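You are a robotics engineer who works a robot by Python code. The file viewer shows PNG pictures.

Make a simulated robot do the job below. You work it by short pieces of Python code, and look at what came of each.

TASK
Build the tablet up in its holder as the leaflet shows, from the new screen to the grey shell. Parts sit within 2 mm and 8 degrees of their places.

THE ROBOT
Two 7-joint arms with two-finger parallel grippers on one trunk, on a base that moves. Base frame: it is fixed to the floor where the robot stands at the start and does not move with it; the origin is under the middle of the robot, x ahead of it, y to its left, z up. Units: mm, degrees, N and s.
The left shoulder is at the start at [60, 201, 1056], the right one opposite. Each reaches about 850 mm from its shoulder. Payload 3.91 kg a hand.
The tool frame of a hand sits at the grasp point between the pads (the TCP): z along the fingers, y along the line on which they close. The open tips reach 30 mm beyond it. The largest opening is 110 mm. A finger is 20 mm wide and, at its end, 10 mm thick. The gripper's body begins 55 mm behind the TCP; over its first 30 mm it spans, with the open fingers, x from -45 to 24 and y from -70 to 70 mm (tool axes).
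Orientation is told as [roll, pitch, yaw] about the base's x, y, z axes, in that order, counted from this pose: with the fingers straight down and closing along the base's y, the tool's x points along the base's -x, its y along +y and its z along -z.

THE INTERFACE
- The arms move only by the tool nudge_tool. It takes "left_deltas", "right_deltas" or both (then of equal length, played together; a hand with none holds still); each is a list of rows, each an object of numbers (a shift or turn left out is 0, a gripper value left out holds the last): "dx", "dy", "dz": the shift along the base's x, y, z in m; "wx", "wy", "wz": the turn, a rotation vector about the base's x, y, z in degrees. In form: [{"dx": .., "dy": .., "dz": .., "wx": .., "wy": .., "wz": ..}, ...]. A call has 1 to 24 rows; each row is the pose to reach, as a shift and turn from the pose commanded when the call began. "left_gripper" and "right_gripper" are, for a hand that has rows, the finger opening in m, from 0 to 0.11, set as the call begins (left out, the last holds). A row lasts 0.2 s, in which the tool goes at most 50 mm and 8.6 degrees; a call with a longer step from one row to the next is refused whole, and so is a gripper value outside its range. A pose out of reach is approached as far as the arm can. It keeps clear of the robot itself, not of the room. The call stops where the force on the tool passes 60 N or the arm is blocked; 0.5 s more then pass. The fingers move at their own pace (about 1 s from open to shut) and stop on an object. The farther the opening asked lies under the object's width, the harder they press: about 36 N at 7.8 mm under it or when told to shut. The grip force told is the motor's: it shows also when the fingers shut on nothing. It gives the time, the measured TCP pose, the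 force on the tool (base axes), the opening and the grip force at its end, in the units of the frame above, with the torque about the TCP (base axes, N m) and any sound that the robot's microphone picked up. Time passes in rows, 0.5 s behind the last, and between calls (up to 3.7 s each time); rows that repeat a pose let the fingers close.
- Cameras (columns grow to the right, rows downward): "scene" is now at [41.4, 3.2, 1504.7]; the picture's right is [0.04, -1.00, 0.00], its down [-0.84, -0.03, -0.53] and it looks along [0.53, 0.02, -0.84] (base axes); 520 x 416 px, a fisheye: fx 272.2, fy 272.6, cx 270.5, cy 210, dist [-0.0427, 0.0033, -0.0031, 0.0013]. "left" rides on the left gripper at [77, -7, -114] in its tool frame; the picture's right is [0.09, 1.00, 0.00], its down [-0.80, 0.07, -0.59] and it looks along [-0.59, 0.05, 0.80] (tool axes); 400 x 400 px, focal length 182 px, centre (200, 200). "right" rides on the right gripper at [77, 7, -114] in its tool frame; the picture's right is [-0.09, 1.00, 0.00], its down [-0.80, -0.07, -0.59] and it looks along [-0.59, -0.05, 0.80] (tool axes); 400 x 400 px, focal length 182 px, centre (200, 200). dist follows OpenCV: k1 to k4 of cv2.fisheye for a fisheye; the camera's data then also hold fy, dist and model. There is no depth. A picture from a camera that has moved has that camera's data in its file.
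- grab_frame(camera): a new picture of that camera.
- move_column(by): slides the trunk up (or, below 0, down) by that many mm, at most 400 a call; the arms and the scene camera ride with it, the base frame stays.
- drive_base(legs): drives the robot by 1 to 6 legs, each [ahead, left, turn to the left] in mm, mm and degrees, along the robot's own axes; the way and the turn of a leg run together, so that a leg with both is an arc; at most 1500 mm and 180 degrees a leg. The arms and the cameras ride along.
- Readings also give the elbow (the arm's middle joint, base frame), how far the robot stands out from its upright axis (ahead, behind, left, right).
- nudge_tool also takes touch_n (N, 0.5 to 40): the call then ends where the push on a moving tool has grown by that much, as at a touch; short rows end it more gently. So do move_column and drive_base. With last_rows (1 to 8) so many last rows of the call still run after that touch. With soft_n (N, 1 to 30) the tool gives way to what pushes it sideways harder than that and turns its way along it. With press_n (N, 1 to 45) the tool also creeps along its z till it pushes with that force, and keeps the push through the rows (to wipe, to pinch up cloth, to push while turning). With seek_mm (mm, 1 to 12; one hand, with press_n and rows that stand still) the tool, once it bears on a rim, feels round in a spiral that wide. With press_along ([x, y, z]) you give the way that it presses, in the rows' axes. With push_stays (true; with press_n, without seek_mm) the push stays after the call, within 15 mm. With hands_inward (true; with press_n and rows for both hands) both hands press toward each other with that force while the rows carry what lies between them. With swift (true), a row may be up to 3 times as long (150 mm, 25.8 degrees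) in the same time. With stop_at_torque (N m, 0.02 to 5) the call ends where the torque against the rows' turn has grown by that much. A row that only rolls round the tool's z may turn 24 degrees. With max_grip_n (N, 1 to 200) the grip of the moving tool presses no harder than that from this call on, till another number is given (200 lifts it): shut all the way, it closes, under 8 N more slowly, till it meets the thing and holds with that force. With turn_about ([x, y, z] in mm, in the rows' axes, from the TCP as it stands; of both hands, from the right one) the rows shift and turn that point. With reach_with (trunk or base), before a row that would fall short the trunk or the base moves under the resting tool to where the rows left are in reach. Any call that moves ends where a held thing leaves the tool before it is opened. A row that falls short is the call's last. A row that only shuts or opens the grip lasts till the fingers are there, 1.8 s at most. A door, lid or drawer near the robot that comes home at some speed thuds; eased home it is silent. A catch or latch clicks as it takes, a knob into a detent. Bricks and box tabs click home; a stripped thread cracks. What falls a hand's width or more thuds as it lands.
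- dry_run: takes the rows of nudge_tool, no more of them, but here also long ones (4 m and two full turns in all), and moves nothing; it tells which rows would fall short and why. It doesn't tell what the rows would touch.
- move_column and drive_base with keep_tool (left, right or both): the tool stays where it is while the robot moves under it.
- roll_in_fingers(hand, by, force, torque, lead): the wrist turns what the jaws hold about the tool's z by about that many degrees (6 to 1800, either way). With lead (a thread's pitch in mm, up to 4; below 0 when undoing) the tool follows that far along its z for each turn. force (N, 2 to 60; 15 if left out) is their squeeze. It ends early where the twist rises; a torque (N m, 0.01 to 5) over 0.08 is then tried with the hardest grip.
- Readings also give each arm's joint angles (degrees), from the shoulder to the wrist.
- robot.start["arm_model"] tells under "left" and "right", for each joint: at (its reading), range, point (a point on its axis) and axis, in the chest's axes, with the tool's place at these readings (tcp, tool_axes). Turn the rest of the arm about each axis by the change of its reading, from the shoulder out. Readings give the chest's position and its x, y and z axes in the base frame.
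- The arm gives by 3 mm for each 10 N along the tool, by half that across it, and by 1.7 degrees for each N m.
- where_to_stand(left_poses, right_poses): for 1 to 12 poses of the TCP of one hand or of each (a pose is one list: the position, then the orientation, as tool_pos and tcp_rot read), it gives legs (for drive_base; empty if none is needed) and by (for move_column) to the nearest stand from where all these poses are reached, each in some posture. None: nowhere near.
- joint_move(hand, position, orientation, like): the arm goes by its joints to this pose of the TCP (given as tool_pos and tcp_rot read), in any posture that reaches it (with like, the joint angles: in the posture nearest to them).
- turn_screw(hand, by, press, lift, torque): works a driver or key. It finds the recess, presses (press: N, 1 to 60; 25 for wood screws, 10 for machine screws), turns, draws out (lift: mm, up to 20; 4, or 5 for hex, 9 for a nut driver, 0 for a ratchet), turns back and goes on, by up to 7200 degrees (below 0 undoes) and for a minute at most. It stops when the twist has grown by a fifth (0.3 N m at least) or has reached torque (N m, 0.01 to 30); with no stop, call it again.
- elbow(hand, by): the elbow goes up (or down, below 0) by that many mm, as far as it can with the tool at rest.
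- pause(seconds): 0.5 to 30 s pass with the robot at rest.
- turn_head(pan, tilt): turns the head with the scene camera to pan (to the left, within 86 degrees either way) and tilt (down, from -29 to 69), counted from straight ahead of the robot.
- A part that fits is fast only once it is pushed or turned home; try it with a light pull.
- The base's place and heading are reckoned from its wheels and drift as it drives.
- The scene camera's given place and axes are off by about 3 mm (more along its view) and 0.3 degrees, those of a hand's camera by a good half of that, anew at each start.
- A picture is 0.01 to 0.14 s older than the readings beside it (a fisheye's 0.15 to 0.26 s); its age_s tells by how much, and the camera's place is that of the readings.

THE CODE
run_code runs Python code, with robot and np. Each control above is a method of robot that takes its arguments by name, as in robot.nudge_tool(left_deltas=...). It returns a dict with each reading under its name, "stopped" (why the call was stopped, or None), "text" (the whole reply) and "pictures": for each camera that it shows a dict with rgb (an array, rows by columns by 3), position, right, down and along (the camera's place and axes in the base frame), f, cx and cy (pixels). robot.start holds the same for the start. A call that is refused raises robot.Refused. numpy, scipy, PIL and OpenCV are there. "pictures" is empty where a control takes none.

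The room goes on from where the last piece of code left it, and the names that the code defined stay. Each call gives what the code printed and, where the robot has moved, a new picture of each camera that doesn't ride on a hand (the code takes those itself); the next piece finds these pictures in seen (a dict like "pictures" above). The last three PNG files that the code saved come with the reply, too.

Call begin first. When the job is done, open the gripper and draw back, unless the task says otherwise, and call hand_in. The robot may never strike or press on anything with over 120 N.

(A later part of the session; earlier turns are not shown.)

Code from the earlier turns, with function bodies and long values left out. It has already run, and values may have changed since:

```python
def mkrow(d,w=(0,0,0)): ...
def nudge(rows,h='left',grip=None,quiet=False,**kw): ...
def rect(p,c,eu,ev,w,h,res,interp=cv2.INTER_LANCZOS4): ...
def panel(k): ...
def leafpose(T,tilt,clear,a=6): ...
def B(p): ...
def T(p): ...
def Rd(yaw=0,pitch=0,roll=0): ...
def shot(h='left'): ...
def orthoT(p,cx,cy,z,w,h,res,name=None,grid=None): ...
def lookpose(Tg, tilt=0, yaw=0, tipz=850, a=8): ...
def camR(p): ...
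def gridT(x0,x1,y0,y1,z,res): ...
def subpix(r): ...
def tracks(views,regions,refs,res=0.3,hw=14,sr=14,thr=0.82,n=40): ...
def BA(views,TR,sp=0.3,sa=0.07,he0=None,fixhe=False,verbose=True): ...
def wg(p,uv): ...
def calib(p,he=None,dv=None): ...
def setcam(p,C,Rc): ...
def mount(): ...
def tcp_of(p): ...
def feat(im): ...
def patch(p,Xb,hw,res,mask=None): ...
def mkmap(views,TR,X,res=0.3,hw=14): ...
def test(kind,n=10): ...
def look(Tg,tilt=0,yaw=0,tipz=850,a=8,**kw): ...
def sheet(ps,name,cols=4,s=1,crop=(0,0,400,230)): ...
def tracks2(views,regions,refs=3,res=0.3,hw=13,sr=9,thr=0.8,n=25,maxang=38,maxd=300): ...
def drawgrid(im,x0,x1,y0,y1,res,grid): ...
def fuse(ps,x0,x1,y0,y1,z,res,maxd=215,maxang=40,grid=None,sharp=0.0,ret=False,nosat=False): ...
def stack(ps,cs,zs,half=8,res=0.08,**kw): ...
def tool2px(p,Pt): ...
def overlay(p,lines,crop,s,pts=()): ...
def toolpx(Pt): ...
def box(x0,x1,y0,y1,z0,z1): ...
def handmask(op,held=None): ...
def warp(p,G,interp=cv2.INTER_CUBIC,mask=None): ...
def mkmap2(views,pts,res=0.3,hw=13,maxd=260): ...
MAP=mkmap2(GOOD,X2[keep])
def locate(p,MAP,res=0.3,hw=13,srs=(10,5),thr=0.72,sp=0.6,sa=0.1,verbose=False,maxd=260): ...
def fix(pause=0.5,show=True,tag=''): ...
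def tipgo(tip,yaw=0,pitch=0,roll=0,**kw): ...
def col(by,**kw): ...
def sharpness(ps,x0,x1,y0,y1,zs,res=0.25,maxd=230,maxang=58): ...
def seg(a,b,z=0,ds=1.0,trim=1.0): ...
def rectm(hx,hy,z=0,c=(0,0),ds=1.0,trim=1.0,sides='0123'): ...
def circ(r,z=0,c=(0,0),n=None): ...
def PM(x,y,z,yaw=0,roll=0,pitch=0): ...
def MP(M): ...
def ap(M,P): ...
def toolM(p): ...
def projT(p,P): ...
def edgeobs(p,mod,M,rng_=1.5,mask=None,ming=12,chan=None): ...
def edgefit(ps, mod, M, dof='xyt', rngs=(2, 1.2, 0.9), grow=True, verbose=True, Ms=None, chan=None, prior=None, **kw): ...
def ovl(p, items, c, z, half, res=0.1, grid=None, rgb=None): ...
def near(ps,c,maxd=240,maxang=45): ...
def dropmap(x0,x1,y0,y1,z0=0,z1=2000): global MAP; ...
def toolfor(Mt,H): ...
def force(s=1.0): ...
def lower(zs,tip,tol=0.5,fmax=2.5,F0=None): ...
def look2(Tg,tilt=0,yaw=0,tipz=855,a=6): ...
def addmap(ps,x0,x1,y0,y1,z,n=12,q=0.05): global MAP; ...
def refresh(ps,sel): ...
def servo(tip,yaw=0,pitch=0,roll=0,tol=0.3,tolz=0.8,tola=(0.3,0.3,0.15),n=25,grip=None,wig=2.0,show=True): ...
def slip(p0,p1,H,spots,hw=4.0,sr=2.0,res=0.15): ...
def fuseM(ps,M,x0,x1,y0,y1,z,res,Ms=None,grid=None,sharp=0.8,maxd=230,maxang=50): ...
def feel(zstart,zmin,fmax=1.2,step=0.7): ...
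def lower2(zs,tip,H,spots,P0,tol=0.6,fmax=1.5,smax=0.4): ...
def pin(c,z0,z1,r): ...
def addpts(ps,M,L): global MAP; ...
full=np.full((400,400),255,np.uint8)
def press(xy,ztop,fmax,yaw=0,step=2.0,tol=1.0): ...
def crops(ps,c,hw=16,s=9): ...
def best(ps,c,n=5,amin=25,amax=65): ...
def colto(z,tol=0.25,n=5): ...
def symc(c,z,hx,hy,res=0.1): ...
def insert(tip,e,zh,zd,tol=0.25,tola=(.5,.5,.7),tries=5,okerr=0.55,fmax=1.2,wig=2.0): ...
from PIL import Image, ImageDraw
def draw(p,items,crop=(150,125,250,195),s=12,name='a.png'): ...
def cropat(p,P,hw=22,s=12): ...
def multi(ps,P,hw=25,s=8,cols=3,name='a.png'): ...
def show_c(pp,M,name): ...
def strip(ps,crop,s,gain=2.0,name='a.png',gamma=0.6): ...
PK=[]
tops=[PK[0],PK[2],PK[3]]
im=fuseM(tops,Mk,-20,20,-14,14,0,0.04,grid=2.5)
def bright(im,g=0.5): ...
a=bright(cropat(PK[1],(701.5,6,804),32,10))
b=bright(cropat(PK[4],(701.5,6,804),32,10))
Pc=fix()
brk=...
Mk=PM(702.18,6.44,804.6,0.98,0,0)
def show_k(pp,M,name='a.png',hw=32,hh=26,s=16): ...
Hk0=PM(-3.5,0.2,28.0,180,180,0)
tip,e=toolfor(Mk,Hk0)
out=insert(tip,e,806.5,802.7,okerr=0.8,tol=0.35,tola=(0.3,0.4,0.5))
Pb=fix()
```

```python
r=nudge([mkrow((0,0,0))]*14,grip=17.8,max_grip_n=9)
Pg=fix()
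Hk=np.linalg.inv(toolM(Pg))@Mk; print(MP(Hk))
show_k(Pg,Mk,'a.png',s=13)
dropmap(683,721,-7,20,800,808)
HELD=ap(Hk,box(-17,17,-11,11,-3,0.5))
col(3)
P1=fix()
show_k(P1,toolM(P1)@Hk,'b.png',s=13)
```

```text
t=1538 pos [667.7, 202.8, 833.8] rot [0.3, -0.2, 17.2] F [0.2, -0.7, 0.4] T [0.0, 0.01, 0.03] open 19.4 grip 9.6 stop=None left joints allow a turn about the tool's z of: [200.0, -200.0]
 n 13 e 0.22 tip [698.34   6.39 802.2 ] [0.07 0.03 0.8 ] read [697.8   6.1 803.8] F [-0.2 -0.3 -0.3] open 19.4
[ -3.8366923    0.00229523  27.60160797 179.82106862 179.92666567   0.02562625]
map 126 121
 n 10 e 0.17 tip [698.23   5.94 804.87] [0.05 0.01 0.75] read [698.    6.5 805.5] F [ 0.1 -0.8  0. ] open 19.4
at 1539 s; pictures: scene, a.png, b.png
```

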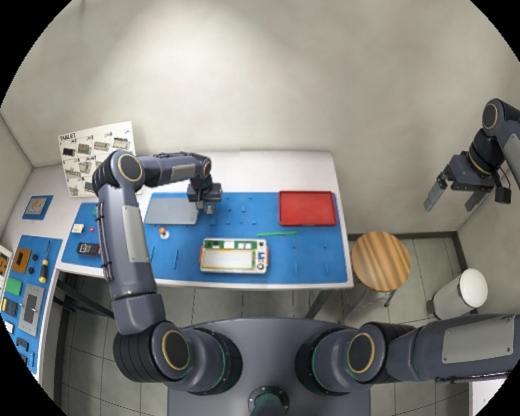

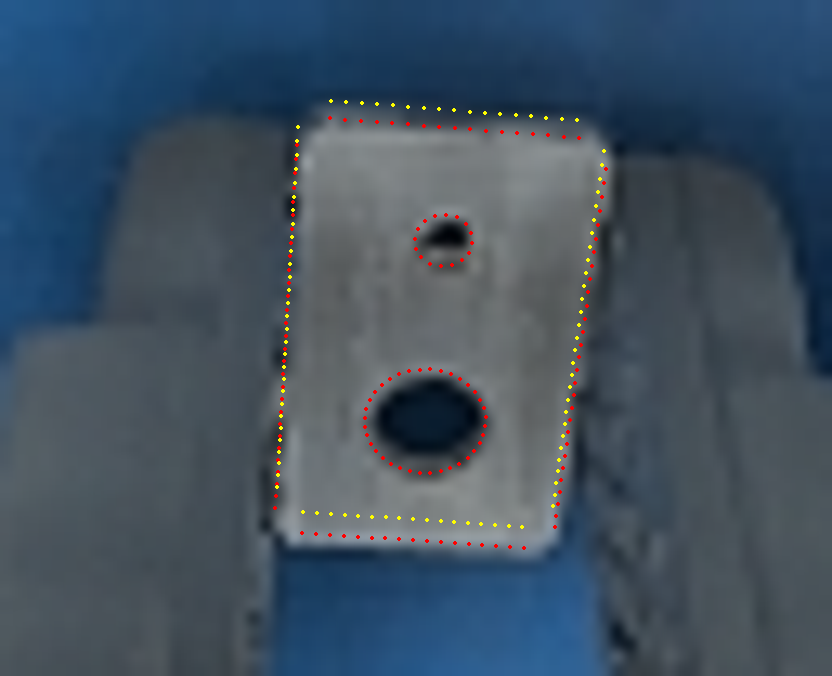

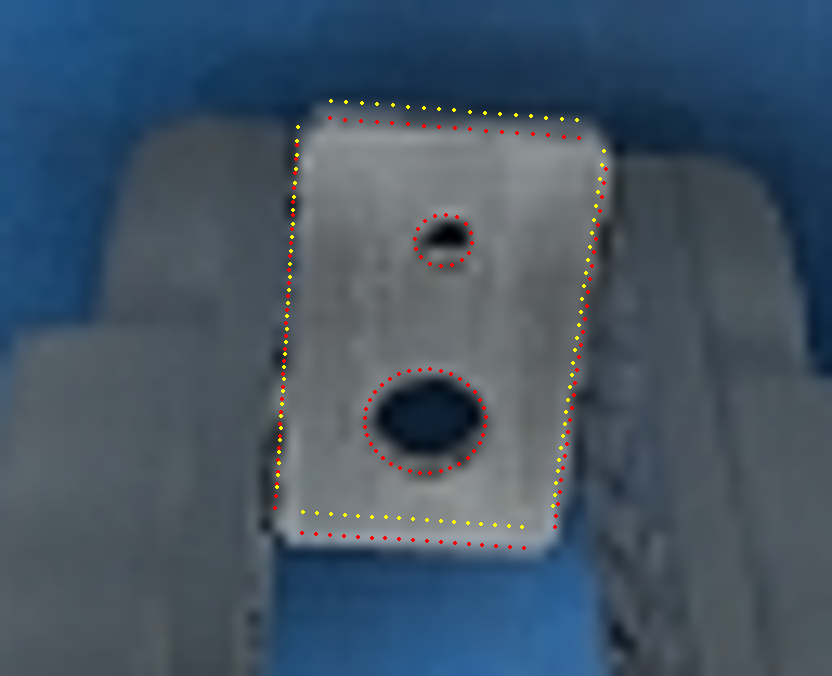

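```python
tipgo((698,5,830),0.8,step=6,quiet=True)
P2=fix()
Hk=PM(-4.15,0.25,27.6,180,180,0)
for pp in (P1,P2):
    edgefit([pp],rectm(16,10,0,trim=2,ds=0.5,sides='02'),Hk,dof='xt',grow=True,chan=[1,0,0],Ms=[toolM(pp)],mask=full)
show_k(P2,toolM(P2)@Hk,'a.png',s=16)
```

```text
n 9 e 0.16 tip [697.92   4.04 830.17] [-0.15  0.06  1.04] read [698.6   4.3 829.8] F [ 0.3  0.4 -0.5] open 19.4
numpy/_core/fromnumeric.py:3860: RuntimeWarning: Mean of empty slice.
  return _methods._mean(a, axis=axis, dtype=dtype,
numpy/_core/_methods.py:144: RuntimeWarning: invalid value encountered in scalar divide
  ret = ret.dtype.type(ret / rcount)
  fit n 0 mad nan {'g': 0.0} [ -3.98   0.25  27.6  175.01 180.     0.  ]
  fit n 22 mad 0.07 {'g': -0.8} [ -3.64   0.25  27.6  178.47 180.     0.  ]
at 1543 s; pictures: scene, a.png
```

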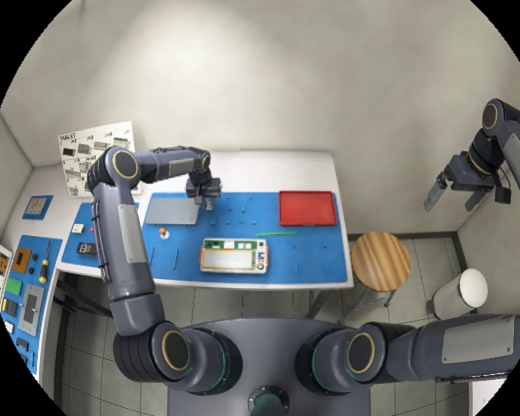

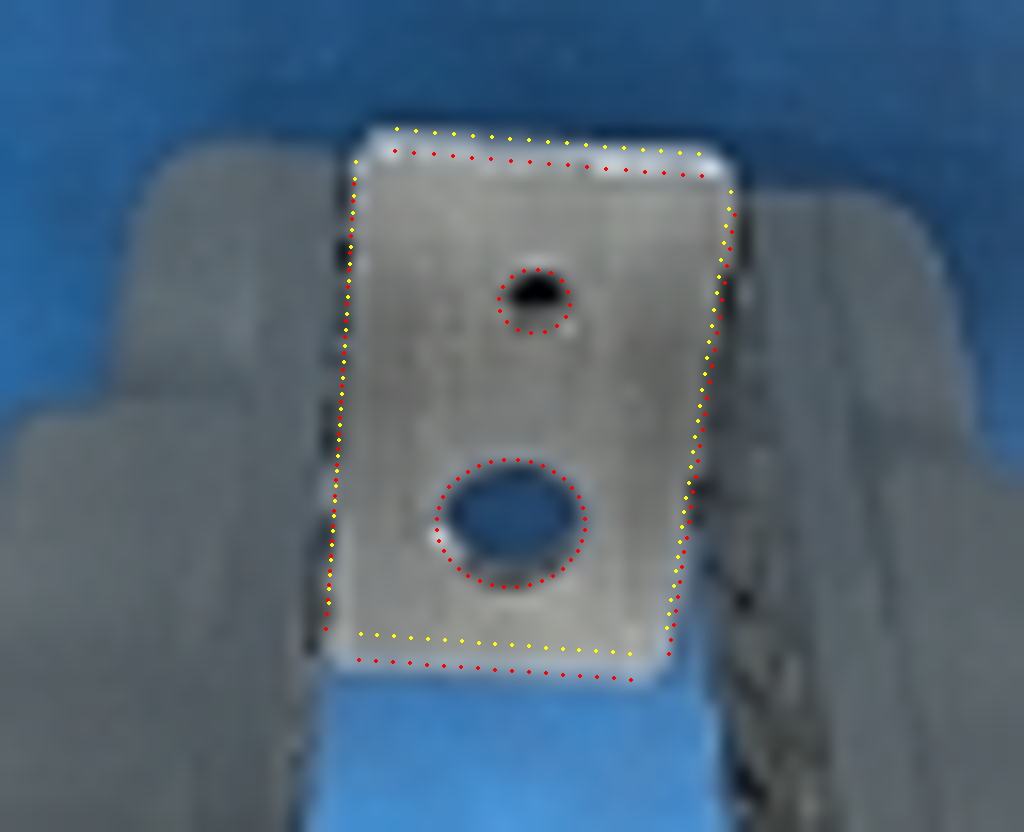

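```python
Mt=PM(547.98,-181.55,835.5,-0.17,0,0)
tip,e=toolfor(Mt,Hk); print(tip,e)
HELD=ap(Hk,box(-17,17,-11,11,-3,0.5))
tipgo((698,4,853),0.8,step=8,quiet=True)
tipgo((tip[0],tip[1],853),-0.17,step=15,quiet=True)
P3=fix()
tipgo((tip[0],tip[1],843),-0.17,step=5,quiet=True)
servo((tip[0],tip[1],837.2),-0.17,tol=0.25,tolz=0.7,tola=(0.5,0.5,0.4))
P4=fix()
Mw=toolM(P4)@Hk; print(MP(Mw))
def show_k2(pp,name='a.png'):
    M=toolM(pp)@Hk
    u,v=projT(pp,M[:3,3][None])[0]; u=int(u);v=int(v)
    draw(pp,[(ap(M,brk[:,:3]),'red'),(circ(3.3,835,(553.95,-181.6))[:,:3],'lime'),(np.array([[540,-181.5,833.7]]),'cyan')],crop=(u-32,v-26,u+32,v+26),s=16,name=name)
show_k2(P4)
```

```text
[ 543.8292765  -181.78768562  833.1       ] [ 0.    0.   -0.17]
 n 41 e 0.16 tip [ 543.75 -181.51  854.5 ] [-0.03  0.24 -0.4 ] read [ 543.6 -182.3  854.9] F [ 0.1 -0.5  0.5] open 19.4
servo it 1 n 40 e 0.17 tip [ 544.03 -181.73  837.6 ] err [-0.2  -0.06 -0.4 ] [-0.37 -0.07 -0.41] F [ 0.1  0.1 -0.5] open 19.4
 n 40 e 0.16 tip [ 544.14 -181.74  837.61] [-0.37 -0.08 -0.4 ] read [ 544.5 -181.7  838.7] F [-0.9  0.4 -0.6] open 19.4
[ 548.28966166 -181.50666245  840.01491885   -0.40013535   -0.37002148   -0.0796017 ]
at 1553 s; pictures: scene, a.png
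```

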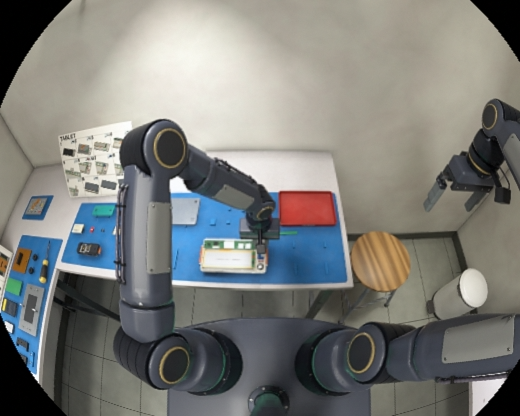

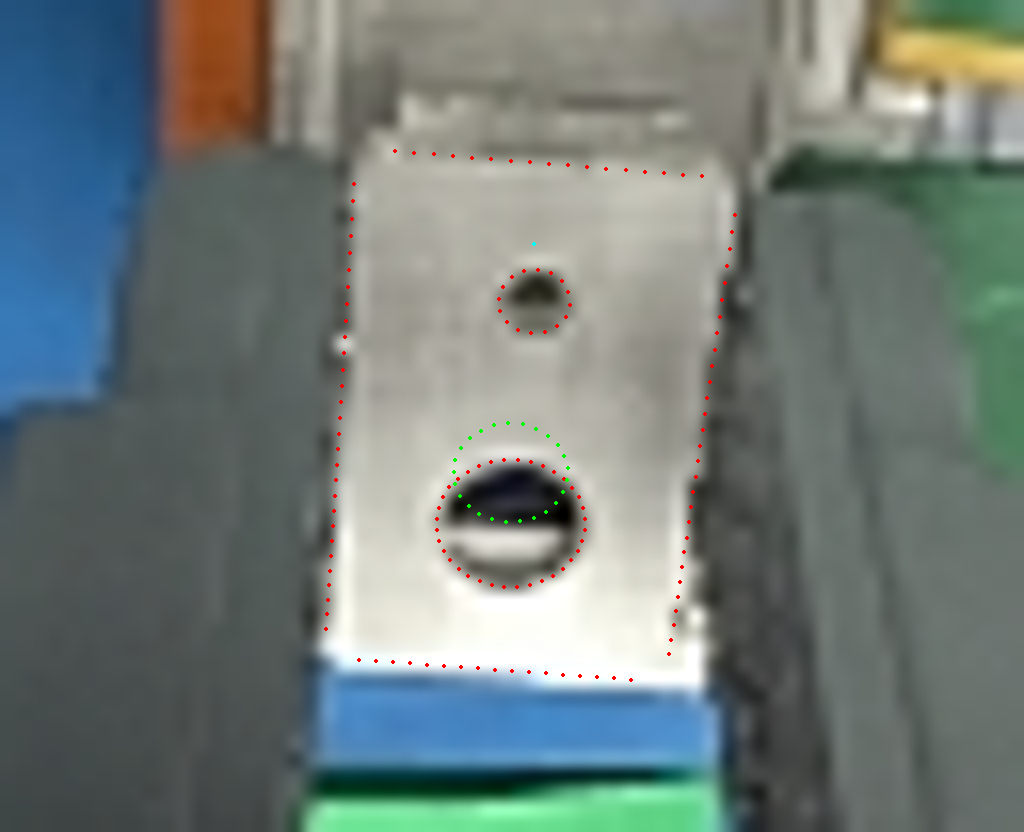

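```python
for trial in range(4):
    if trial: servo((tip[0],tip[1],836.3),-0.17,tol=0.25,tolz=0.6,tola=(0.5,0.5,0.4))
    f0=force()
    p=fix(show=False)
    col(833.3-p['tip'][2],touch_n=2.2)
    p=fix(show=False)
    err=p['tip'][:2]-tip[:2]
    print(np.round(p['tip'],2),np.round(err,2),np.round(force()-f0,1),p['open'])
    if p['tip'][2]<833.9 and np.abs(err).max()<0.7: break
    col(836.3-p['tip'][2])
P5=fix()
show_k2(P5)
```

```text
[ 543.76 -181.7   833.46] [-0.07  0.08] [ 0.1 -0.3  0.7] 19.4
 n 37 e 0.19 tip [ 543.76 -181.71  833.46] [-0.41 -0.16 -0.41] read [ 544.1 -182.1  833.2] F [-0.2  0.2  1.2] open 19.4
at 1557 s; pictures: scene, a.png
```

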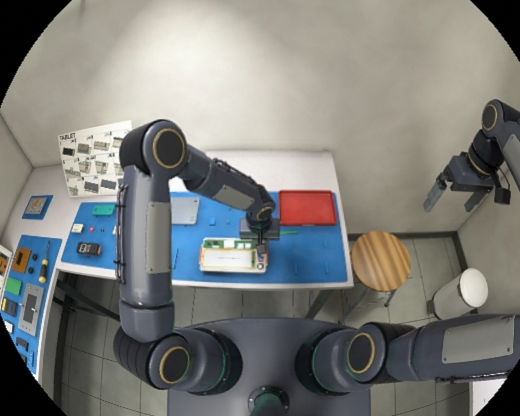

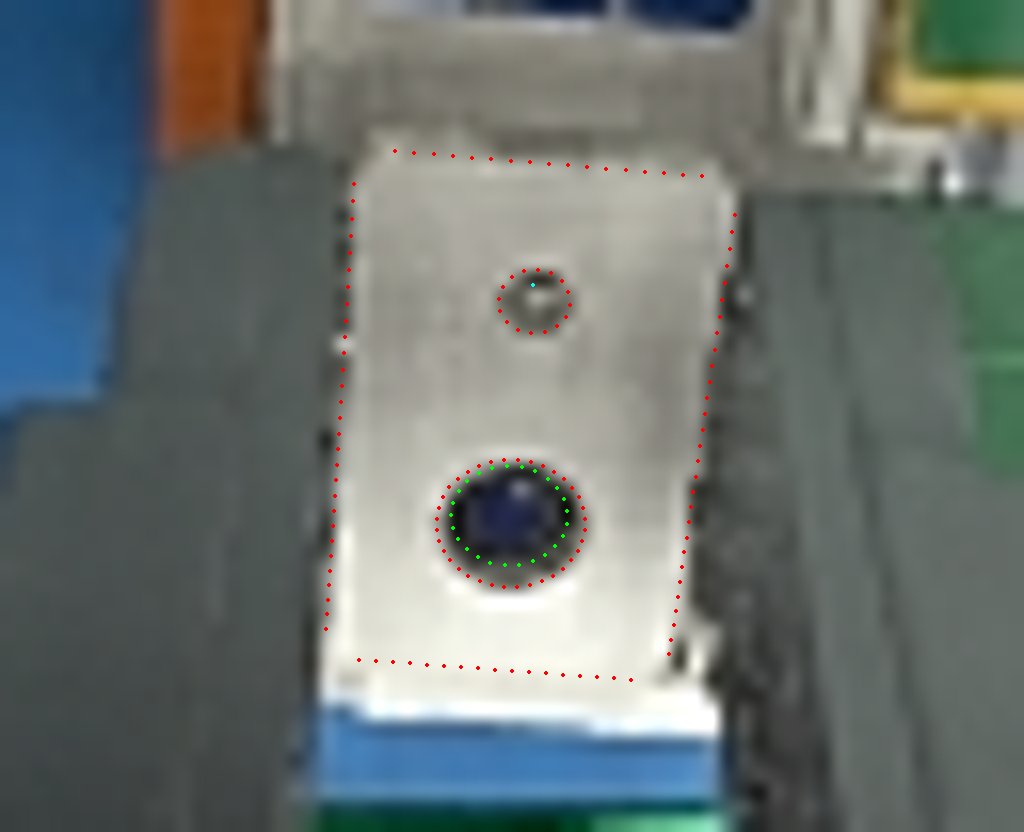

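```python
r=nudge([mkrow((0,0,0))]*7,grip=23.5)
print([l for l in r['text'].split('\n') if 'heard' in l or 'sound' in l])
HELD=None
P6=fix()
col(5)
tipgo((546,-181.7,850),-0.17,step=8,quiet=True)
r=nudge([mkrow((0,0,0))]*6,grip=60,quiet=True)
P7=fix()
Ms=PM(547.98,-181.55,833.7,-0.17,0,0)
draw(P7,[(ap(Ms,brk[:,:3]),'red'),(circ(3.3,835,(553.95,-181.6))[:,:3],'lime')],crop=(165,125,240,190),s=15)
```

```text
t=1559 pos [573.9, -21.1, 862.8] rot [-0.4, -0.2, 15.9] F [-0.3, -0.5, -0.5] T [-0.01, -0.01, 0.01] open 23.5 grip 0.0 stop=None left joints allow a turn about the tool's z of: [250.0, -200.0]
[]
 n 38 e 0.15 tip [ 544.49 -181.95  833.14] [-0.33 -0.05 -0.43] read [ 544.6 -182.5  832.8] F [-0.  -0.5 -1. ] open 23.5
 n 45 e 0.12 tip [ 545.43 -181.2   850.63] [0.23 0.11 0.12] read [ 546.4 -182.   850.6] F [0.1 0.2 0.2] open 60.3
at 1563 s; pictures: scene, a.png
```

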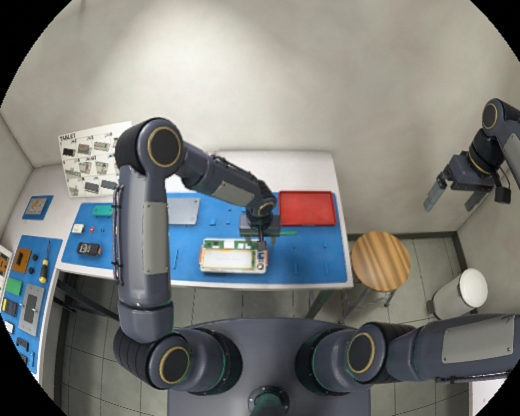

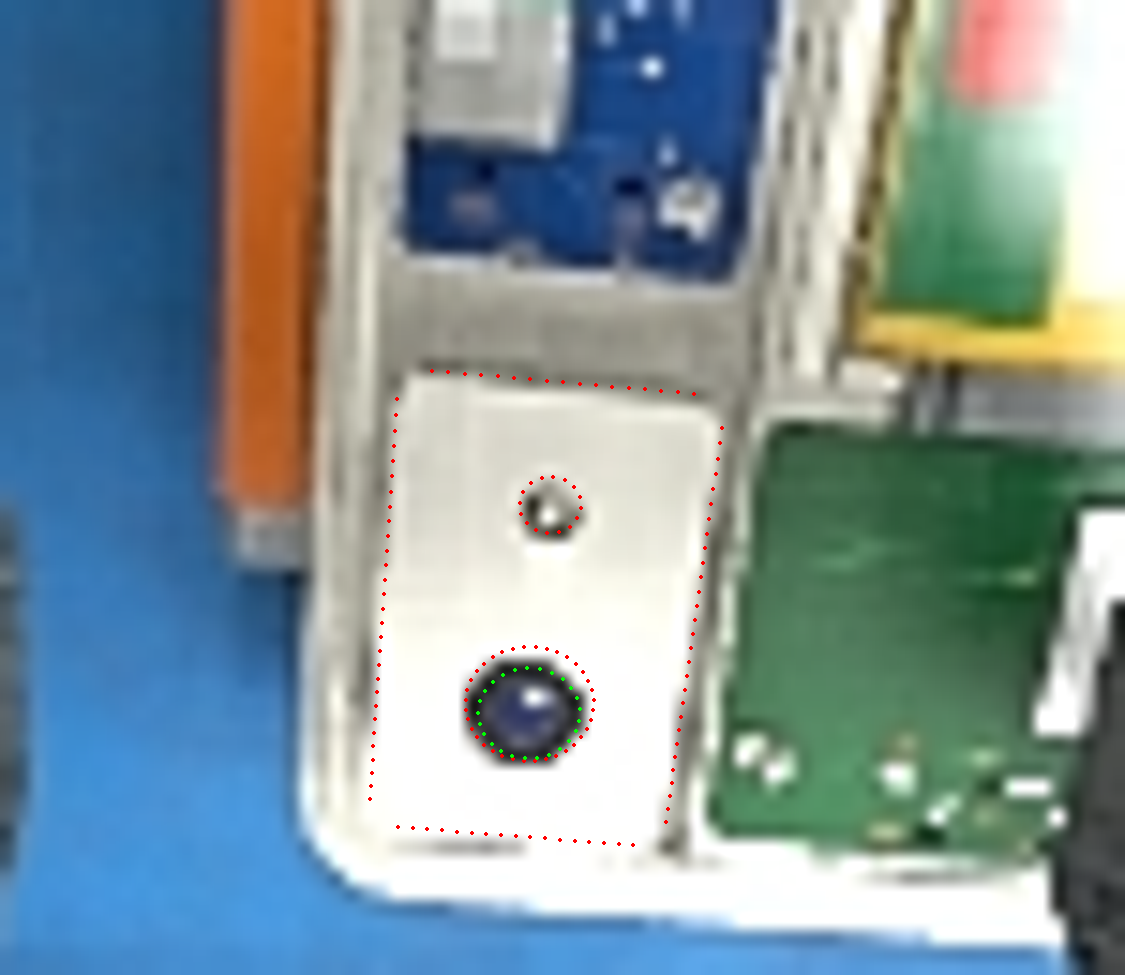

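```python
r=nudge([mkrow((0,0,0))]*8,grip=9,max_grip_n=14,quiet=True)
tipgo((546.5,-181.8,841),-0.17,step=6,quiet=True)
servo((546.5,-181.8,837),-0.17,tol=0.35,tolz=0.6,tola=(0.3,0.3,0.5))
f0=force()
for k in range(10):
    col(-0.8)
    p=fix(show=False); dF=force()-f0
    print(np.round(p['tip'],2),np.round(dF,1),p['open'])
    if dF[2]>7 or p['tip'][2]<832.8: break
col(5)
p=fix()
```

```text
servo it 10 n 41 e 0.16 tip [ 546.47 -181.56  837.4 ] err [ 0.03 -0.24 -0.4 ] [-0.02  0.01 -0.4 ] F [-0.6 -0.2  0.3] open 8.6
[ 546.4  -181.2   835.49] [0.  0.1 0.1] 8.6
[ 546.41 -181.2   835.52] [ 0.2 -0.   0.1] 8.6
['heard: snap']
[ 547.04 -181.89  834.65] [-0.   0.6  1.7] 8.5
[ 547.05 -181.81  834.64] [ 0.4 -0.4  2. ] 8.5
[ 546.98 -181.67  834.59] [ 0.3 -0.3  4.7] 8.5
[ 547.02 -181.55  834.6 ] [ 0.1 -0.   7.1] 8.5
 n 41 e 0.18 tip [ 546.89 -181.21  837.04] [0.04 0.08 0.03] read [ 546.7 -180.6  836.4] F [-0.6 -0.5 -0.6] open 8.6
at 1593 s; pictures: scene
```

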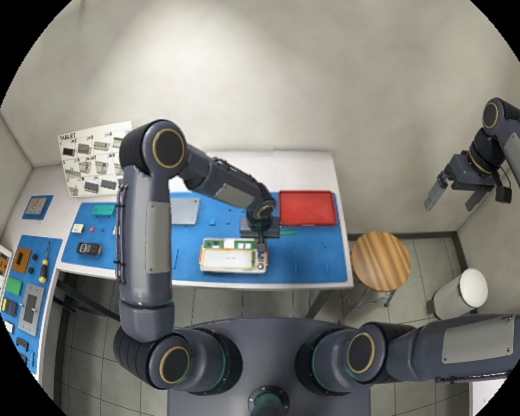

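```python
tipgo((547,-181.5,858),-0.17,step=8,quiet=True)
r=nudge([mkrow((0,0,0))]*7,grip=110,quiet=True)
C11=[]
for tg,tilt,yaw in [((535,-175,832),0,0),((535,-175,832),25,0),((490,-175,832),10,0),((490,-100,832),10,0),((545,-100,832),10,0),((545,-25,832),10,0),((490,-25,832),10,0)]:
    C11.append(look2(tg,tilt,yaw,856))
im=fuse(C11,450,580,-205,15,833,0.16,grid=20)
Image.fromarray(np.uint8(im)).save('a.png')
```

```text
n 53 e 0.17 tip [ 593.07 -166.85  856.67] [-0.14  0.02  0.06] read [ 593.  -166.8  856.9] F [-0.  -0.1 -0.4] open 110.1
 n 42 e 0.17 tip [ 591.24 -168.27  859.58] [ -0.21 -24.96   0.11] read [ 591.7 -168.5  859.5] F [ 0.8 -0.4  0.3] open 110.1
 n 47 e 0.11 tip [ 546.61 -168.12  858.63] [-0.3  -9.77  0.24] read [ 547.5 -167.7  859.9] F [-0.3  0.4 -0.3] open 110.1
 n 45 e 0.16 tip [546.06 -94.17 857.85] [ 0.23 -9.74  0.09] read [546.7 -93.4 858.1] F [ 0.2 -0.5 -0.9] open 110.1
 n 52 e 0.12 tip [602.09 -93.73 856.96] [-0.15 -9.74 -0.39] read [602.4 -93.2 856.8] F [ 0.5 -0.3  0.9] open 110.1
 n 31 e 0.13 tip [598.48 -17.81 856.04] [ -0.12 -10.2    0.05] read [598.5 -18.4 855.1] F [-1.1  0.1  0.8] open 110.1
 n 35 e 0.21 tip [547.05 -16.9  860.16] [ -0.13 -10.14   0.  ] read [546.5 -16.2 860.1] F [-0.8  0.2  0. ] open 110.1
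at 1613 s; pictures: scene, a.png
```

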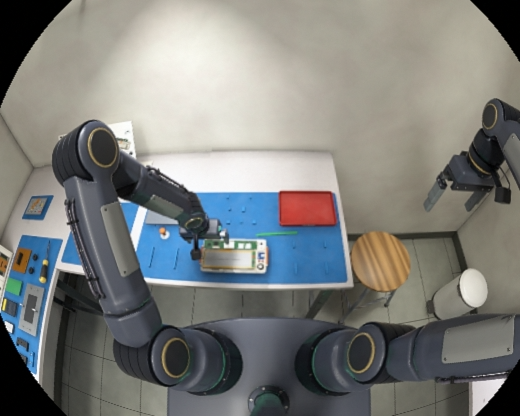

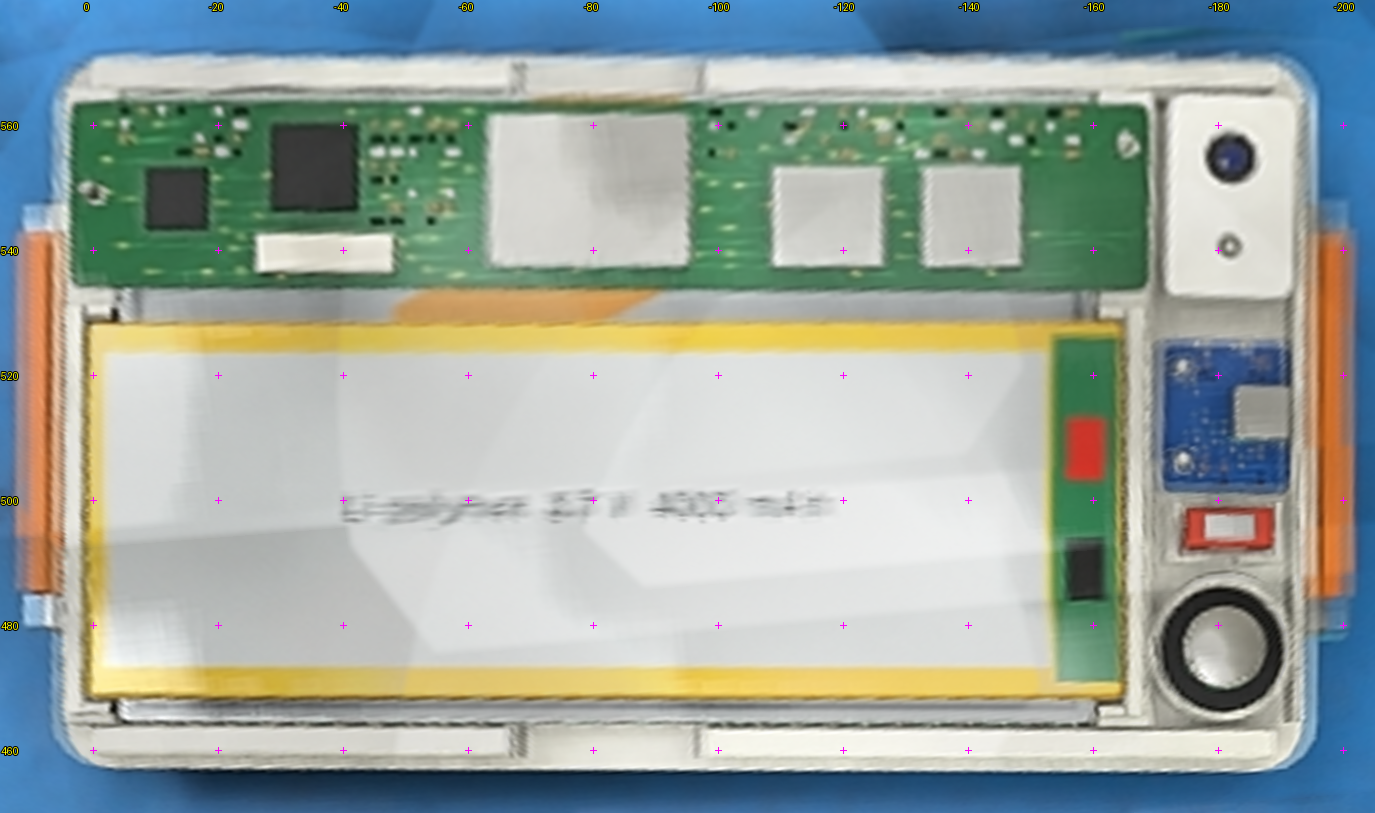

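```python
tipgo((600,60,880),0,step=15,astep=6,quiet=True)
SC=[]
for tg,tilt,yaw,tz in [((595,160,820),0,0,870),((595,160,820),30,0,865),((595,160,820),30,-45,865),((595,160,820),30,45,865),((595,160,820),30,90,865)]:
    SC.append(look2(tg,tilt,yaw,tz))
multi(SC,(595,160,820),42,5)
```

```text
n 12 e 0.10 tip [650.54 166.32 872.22] [-0.13  0.21 -0.06] read [651.  165.4 873. ] F [-0.2 -0.  -0.7] open 110.1
 n 9 e 0.50 tip [634.28 165.78 866.44] [ -0.57 -30.04   0.31] read [634.5 165.3 866.2] F [ 0.5 -0.1  0.4] open 110.1
 n 9 e 0.15 tip [628.2  138.39 871.7 ] [  0.02 -29.94 -44.58] read [628.3 137.3 870.9] F [-0.   0.3 -0.3] open 110.1
 n 4 e 0.13 tip [619.51 194.12 871.6 ] [ -0.14 -29.9   44.68] read [620.2 194.  871.5] F [0.6 0.5 0.4] open 110.1
 n 0 e 9.00 tip [586.87 201.82 870.73] [  0.14 -30.07  89.82] read [587.  199.2 868.9] F [ 0.8 -0.1  0.7] open 110.1
at 1632 s; pictures: scene, a.png
```

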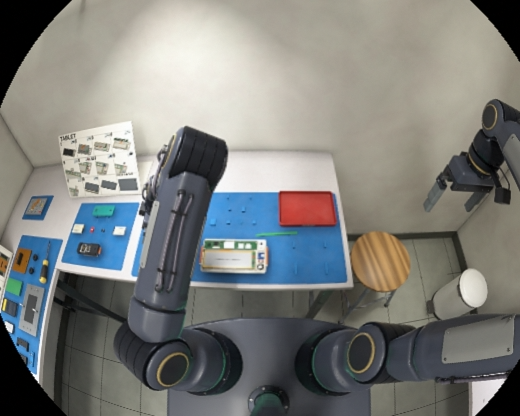

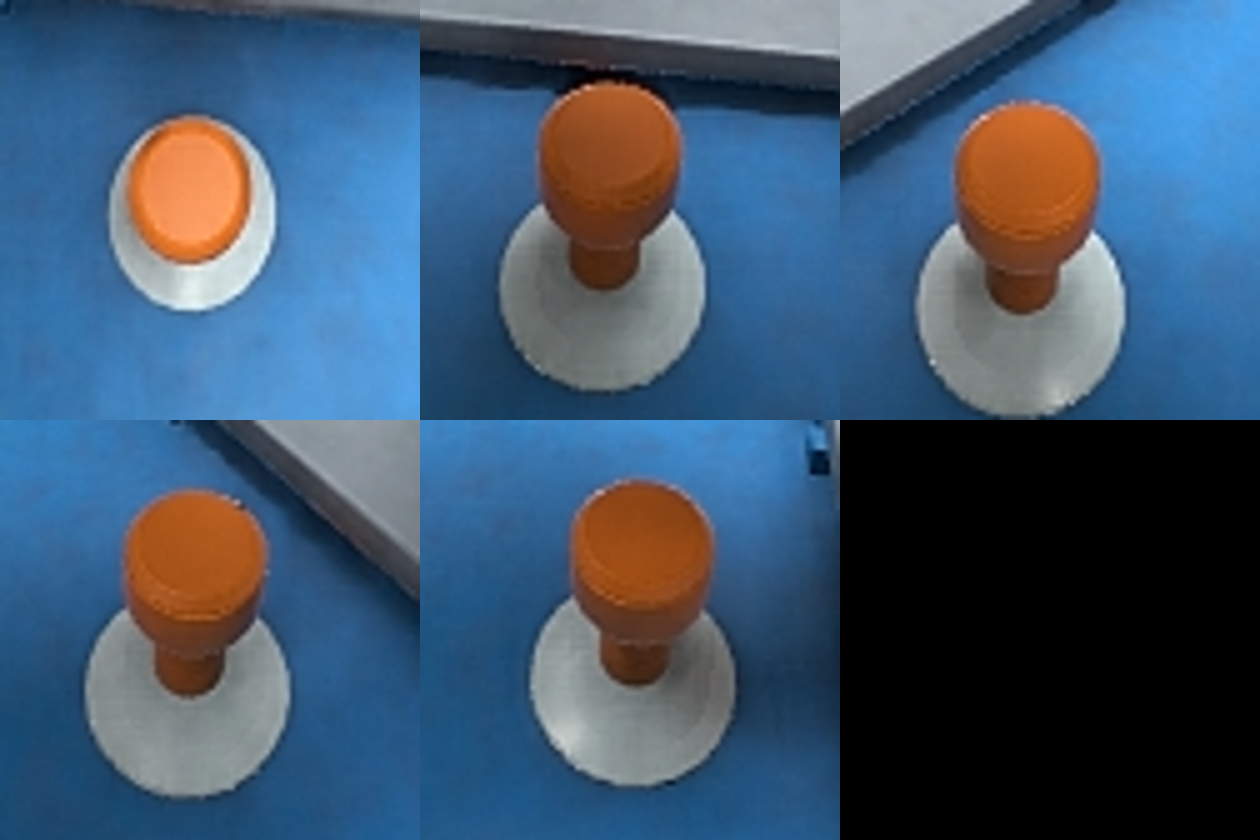

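```python
S4=SC[:4]
ims=[]
out=stack(S4,[(595,160)],[802.5,830,834,838,842,846],half=22,res=0.19)
Image.fromarray(np.uint8(out)).save('a.png')
Mr=edgefit(S4,circ(17,0),PM(595,160,802.5,0,0,0),dof='xy',grow=True,chan=[1,0,0],rngs=(3,2,1.2),mask=full)
```

```text
fit n 228 mad 0.34 {'g': -0.2} [595.65 162.11 802.5    0.     0.     0.  ]
at 1632 s; pictures: a.png
```

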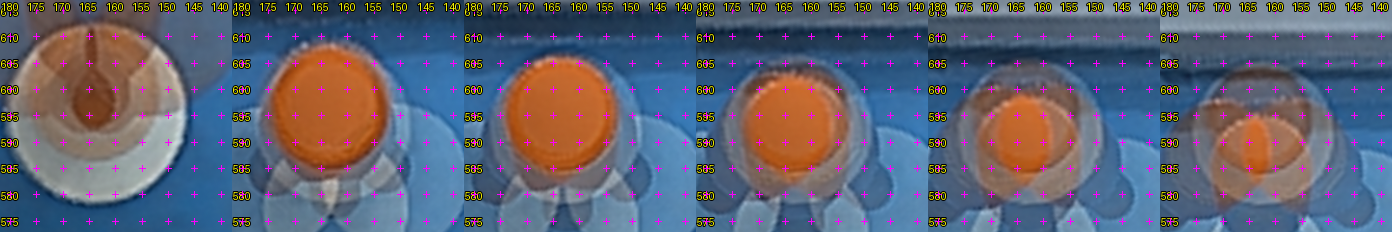

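```python
tipgo((640,150,885),45,step=15,astep=6,quiet=True)
tipgo((691,150,885),0,step=15,astep=6,quiet=True)
SH=[]
SH.append(fix())
for tg,tilt,yaw,tz in [((691,150,818),0,0,905),((691,75,818),0,0,865),((691,60,818),15,-45,865),((691,100,818),15,-90,865),((691,225,818),10,0,865)]:
    SH.append(look2(tg,tilt,yaw,tz))
ims=[np.array(Image.fromarray(p['rgb'].astype(np.uint8)).rotate(180)) for p in SH]
Image.fromarray(np.vstack([np.hstack(ims[:3]),np.hstack(ims[3:])])).save('a.png')
```

```text
n 12 e 0.04 tip [691.32 151.9  884.54] [-0.01  0.04 -0.02] read [691.9 151.7 883.4] F [ 0.3 -0.4  0.2] open 110.1
 n 9 e 0.05 tip [742.5 156.3 906.4] [ 0.03  0.06 -0.04] read [742.2 156.6 907.7] F [0.1 0.6 0.8] open 110.1
 n 7 e 0.26 tip [752.05  80.4  862.45] [-0.48  0.15 -0.05] read [751.9  80.  861.7] F [-0.3  0.5 -0.7] open 110.1
 n 19 e 0.15 tip [724.94  32.71 869.61] [  0.24 -14.67 -44.89] read [726.3  33.5 869.7] F [-0.1 -0.4  0. ] open 110.1
 n 20 e 0.20 tip [697.64  52.87 868.22] [ -0.6  -15.12 -90.01] read [698.8  53.4 867.8] F [0.5 0.5 0.8] open 110.1
 n 0 e 9.00 tip [739.1  229.57 866.41] [  0.14 -10.03  -0.24] read [737.8 230.4 865.4] F [-0.8  0.8 -0.2] open 110.1
at 1652 s; pictures: scene, a.png
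```

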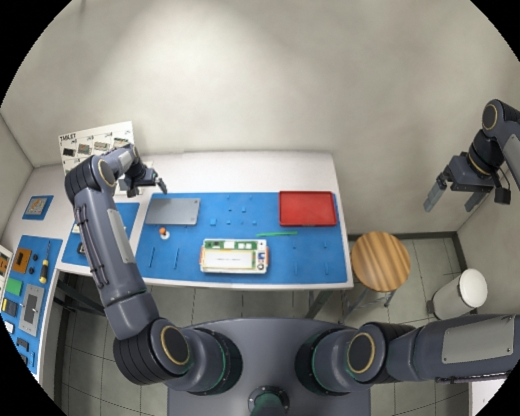

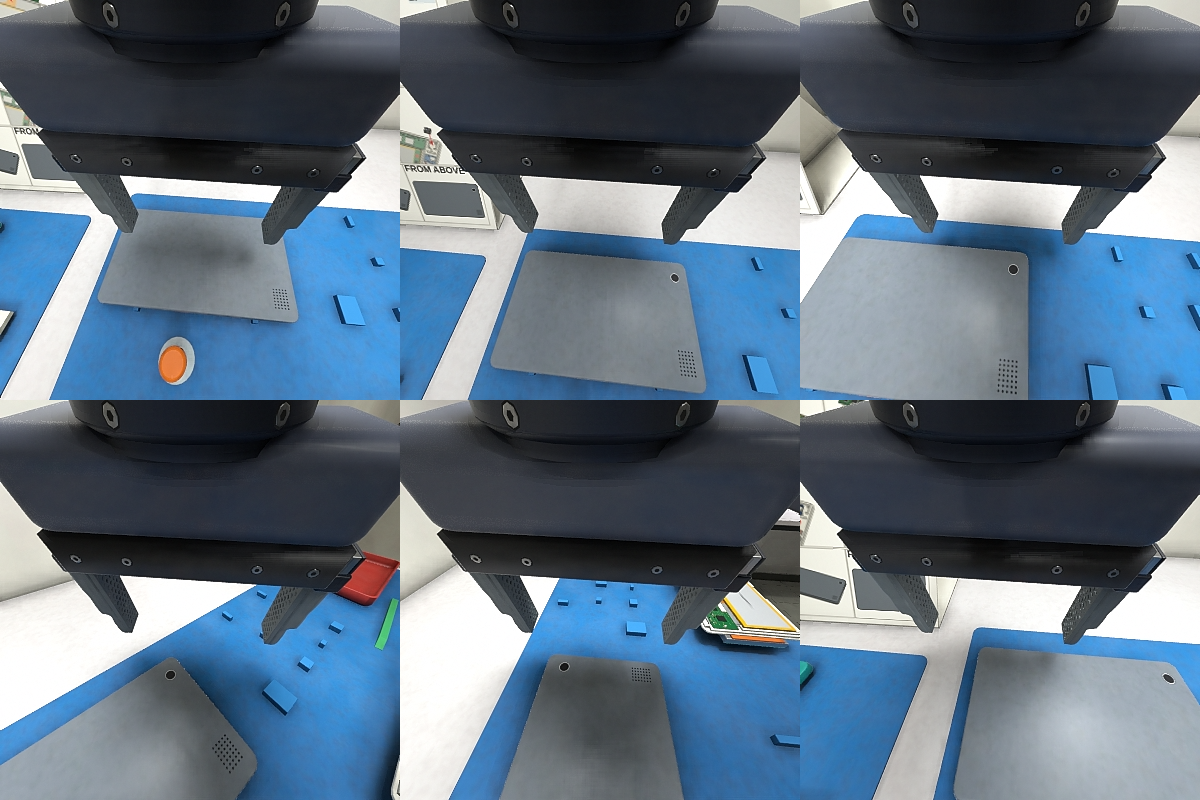

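```python
Msh=PM(691,150.3,818.0,0,0,0)
for i in range(5):
    print('view',i,np.round(T(SH[i]['position']),1))
    for s_,d in zip('0123','xyxy'):
        m=rectm(57.5,102,0,trim=12,ds=1.5,sides=s_)
        dd='x' if abs(m[0,3])>0.5 else 'y'
        try:
            Mx=edgefit([SH[i]],m,Msh,dof=dd+'t',grow=False,chan=[1,0,-0.6],rngs=(3,2,1.2),verbose=False)
            q=MP(Mx); c=ap(Mx,m[len(m)//2:len(m)//2+1,:3])[0]
            print('   side',s_,m[0,3:],np.round(c,2),round(q[3],2))
        except Exception as ex: print('   side',s_,'fail',ex)
im=fuse([SH[1]],620,760,40,262,818,0.16,maxd=400,maxang=70,grid=10)
Image.fromarray(np.uint8(im)).save('a.png')
```

```text
view 0 [ 615.2  144.  1027.3]
   side 0 [ 1. -0.] [748.5 150.3 818. ] 0.0
   side 1 [0. 1.] [691.5 252.3 818. ] 0.0
   side 2 [-1. -0.] [633.5 150.3 818. ] 0.0
   side 3 [ 0. -1.] [690.5  48.3 818. ] 0.0
view 1 [ 666.4  148.3 1049.2]
   side 0 [ 1. -0.] [748.5 150.3 818. ] 0.0
   side 1 [0. 1.] [691.5 252.3 818. ] 0.0
   side 2 [-1. -0.] [631.62 150.24 818.  ] 0.06
   side 3 [ 0. -1.] [690.5  48.3 818. ] 0.0
view 2 [ 676.2   73.7 1005.4]
   side 0 [ 1. -0.] [748.5 150.3 818. ] 0.0
   side 1 [0. 1.] [691.94 251.7  818.  ] -0.25
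   side 2 [-1. -0.] [632.87 149.48 818.  ] 0.82
   side 3 [ 0. -1.] [690.5  48.3 818. ] 0.0
view 3 [641.1 104.2 988.3]
   side 0 [ 1. -0.] [748.5 150.3 818. ] 0.0
   side 1 [0. 1.] [691.5 252.3 818. ] 0.0
   side 2 [-1. -0.] [633.5 150.3 818. ] 0.0
   side 3 [ 0. -1.] [690.5  48.3 818. ] 0.0
view 4 [691.2 163.7 986.2]
   side 0 [ 1. -0.] [748.08 149.6  818.  ] -0.69
   side 1 [0. 1.] [691.5 252.3 818. ] 0.0
   side 2 [-1. -0.] [633.5 150.3 818. ] 0.0
   side 3 [ 0. -1.] [690.5  48.3 818. ] 0.0
at 1652 s; pictures: a.png
```

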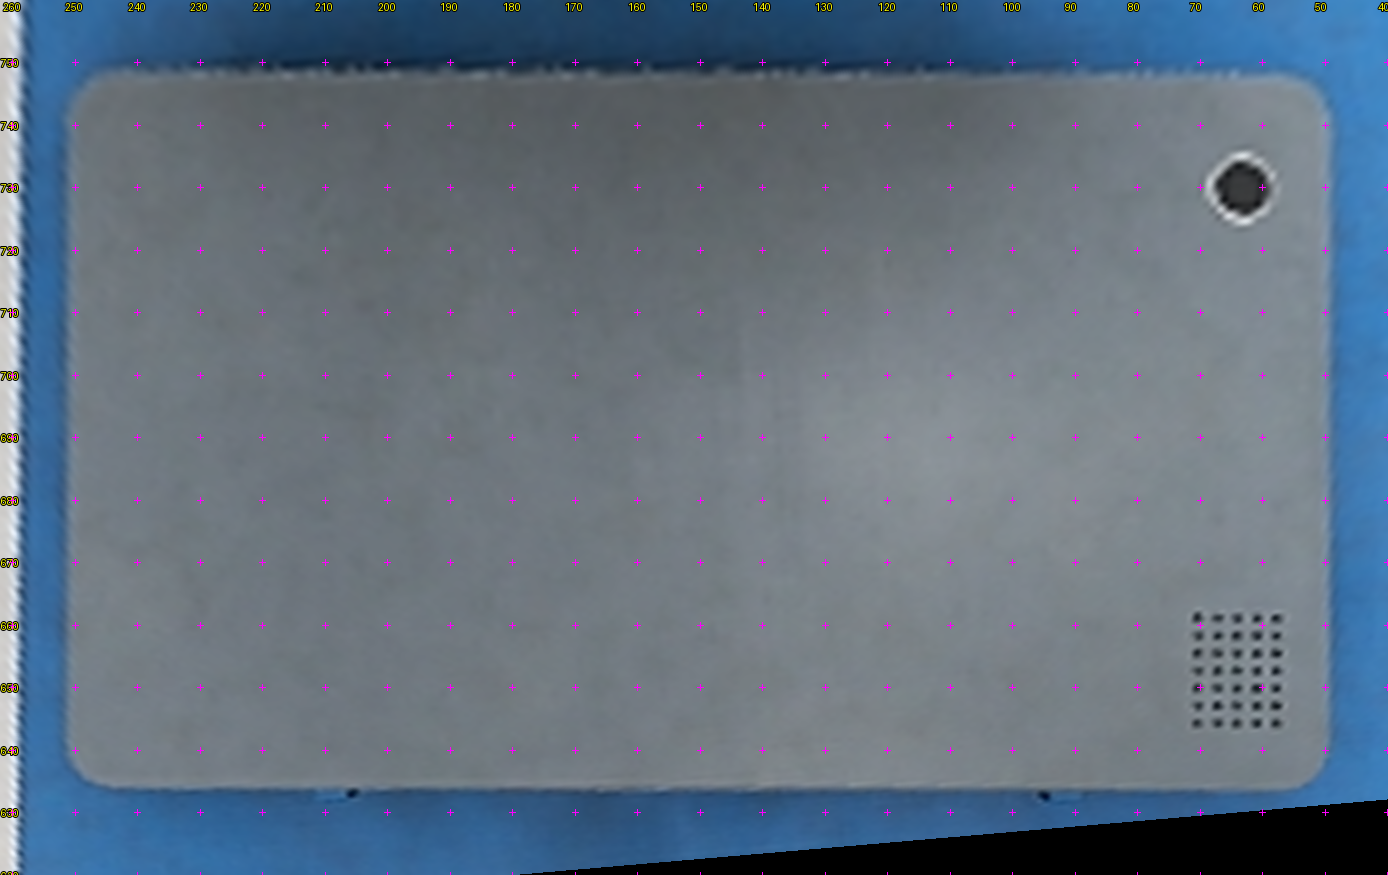

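```python
def sides_fit(pp,M,hx,hy,z=0,chan=[-1,0,0.8],Ms=None,**kw):
    res={}
    for s_ in '0123':
        m=rectm(hx,hy,z,trim=12,ds=1.0,sides=s_)
        dd='x' if abs(m[0,3])>0.5 else 'y'
        Mx=edgefit([pp],m,M,dof=dd+'t',grow=False,chan=chan,rngs=(3,2,1.2),verbose=False,Ms=Ms,**kw)
        D=np.linalg.inv(M)@Mx
        c=ap(D,m[:,:3]).mean(0)
        res[s_]=(round(c[0] if dd=='x' else c[1],2),round(MP(D)[3],2))
    return res
import warnings; warnings.filterwarnings('ignore')
for i in range(5):
    print(i,np.round(T(SH[i]['position']),1),sides_fit(SH[i],Msh,57.5,102))
out=stack(SH[:5],[(730,63.3),(653,64)],[816,817,818,819,820],half=12,res=0.1,maxd=400,maxang=70)
Image.fromarray(np.uint8(out)).save('a.png')
```

```text
0 [ 615.2  144.  1027.3] {'0': (np.float64(57.46), np.float64(-0.01)), '1': (np.float64(101.57), np.float64(-0.21)), '2': (np.float64(-58.02), np.float64(0.1)), '3': (np.float64(-101.14), np.float64(-0.12))}
1 [ 666.4  148.3 1049.2] {'0': (np.float64(57.66), np.float64(-0.18)), '1': (np.float64(101.14), np.float64(-0.11)), '2': (np.float64(-57.32), np.float64(-0.09)), '3': (np.float64(-101.14), np.float64(-0.18))}
2 [ 676.2   73.7 1005.4] {'0': (np.float64(57.83), np.float64(-0.07)), '1': (np.float64(102.0), np.float64(0.0)), '2': (np.float64(-57.33), np.float64(-0.05)), '3': (np.float64(-101.88), np.float64(-0.52))}
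3 [641.1 104.2 988.3] {'0': (np.float64(57.44), np.float64(-0.08)), '1': (np.float64(102.0), np.float64(0.0)), '2': (np.float64(-57.35), np.float64(-0.42)), '3': (np.float64(-101.55), np.float64(-0.42))}
4 [691.2 163.7 986.2] {'0': (np.float64(57.55), np.float64(-0.09)), '1': (np.float64(102.0), np.float64(0.0)), '2': (np.float64(-57.35), np.float64(-0.2)), '3': (np.float64(-100.84), np.float64(-0.2))}
at 1652 s; pictures: a.png
```

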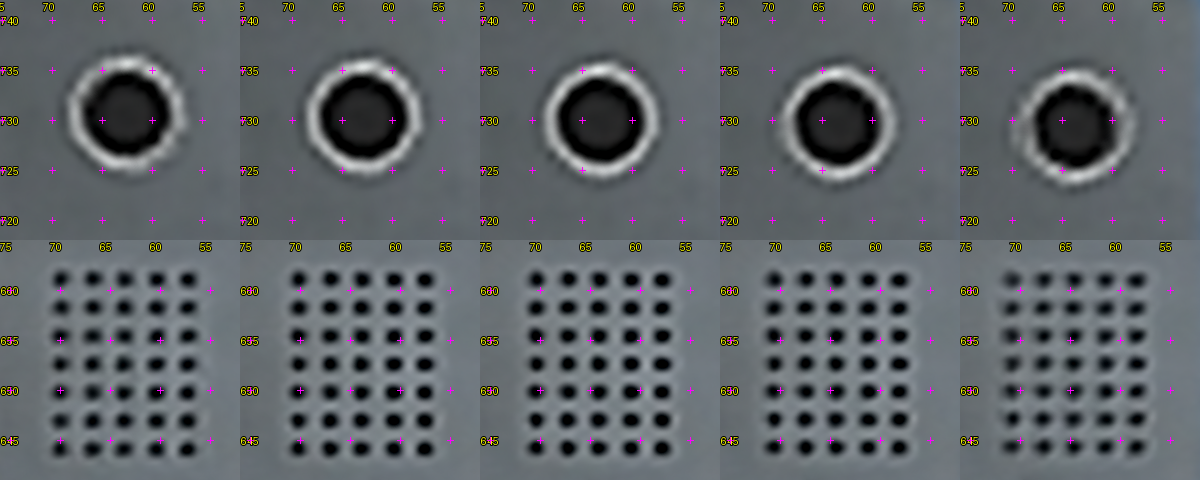

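```python
Msh=PM(691.15,150.35,817.9,-0.15,0,0)
tipgo((700,150,890),0,step=15,astep=6,quiet=True)
tipgo((515.25,-94.6,880),-0.17,step=15,quiet=True,grip=20)
REF=[]
for z in (880,868,858):
    tipgo((515.25,-94.6,z),-0.17,step=8,quiet=True)
    REF.append(fix())
pp=REF[-1]
Mt=PM(515.25,-94.6,837,-0.17,0,0)
im=Image.fromarray(pp['rgb'].astype(np.uint8)).resize((1200,1200),Image.BICUBIC)
d=ImageDraw.Draw(im)
for u,v in projT(pp,np.vstack([ap(Mt,rectm(57.5,101.3,0,ds=3)[:,:3]),ap(Mt,rectm(57.5,101.3,-8.5,ds=3)[:,:3])])):
    d.ellipse([3*u,3*v,3*u+3,3*v+3],fill='red')
for u,v in projT(pp,np.array([T(x) for x in pp['Xs']])):
    d.ellipse([3*u-3,3*v-3,3*u+6,3*v+6],outline='magenta')
im.rotate(180).save('a.png')
print(type(MAP[0]), MAP[0].keys() if isinstance(MAP[0],dict) else [np.shape(a) for a in MAP[0]])
```

```text
n 30 e 0.19 tip [514.93 -93.97 880.1 ] [-0.07  0.1  -0.48] read [516.1 -93.3 880. ] F [-0.6 -0.3 -0.3] open 20.0
 n 36 e 0.23 tip [514.39 -96.63 866.9 ] [-0.07  0.29 -0.  ] read [513.8 -95.8 868.1] F [-0.6 -0.1 -1.2] open 20.0
 n 32 e 0.14 tip [515.08 -94.98 857.64] [-0.37 -0.02 -0.49] read [514.8 -93.8 858.2] F [ 0.5 -0.6  0.3] open 20.0
Traceback (most recent call last):
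  File "code159", line 17, in <module>
    print(type(MAP[0]), MAP[0].keys() if isinstance(MAP[0],dict) else [np.shape(a) for a in MAP[0]])
                                                                       ~~~~~~~~^^^
ValueError: setting an array element with a sequence. The requested array has an inhomogeneous shape after 2 dimensions. The detected shape was (19, 2) + inhomogeneous part.
at 1666 s; pictures: scene, a.png
```

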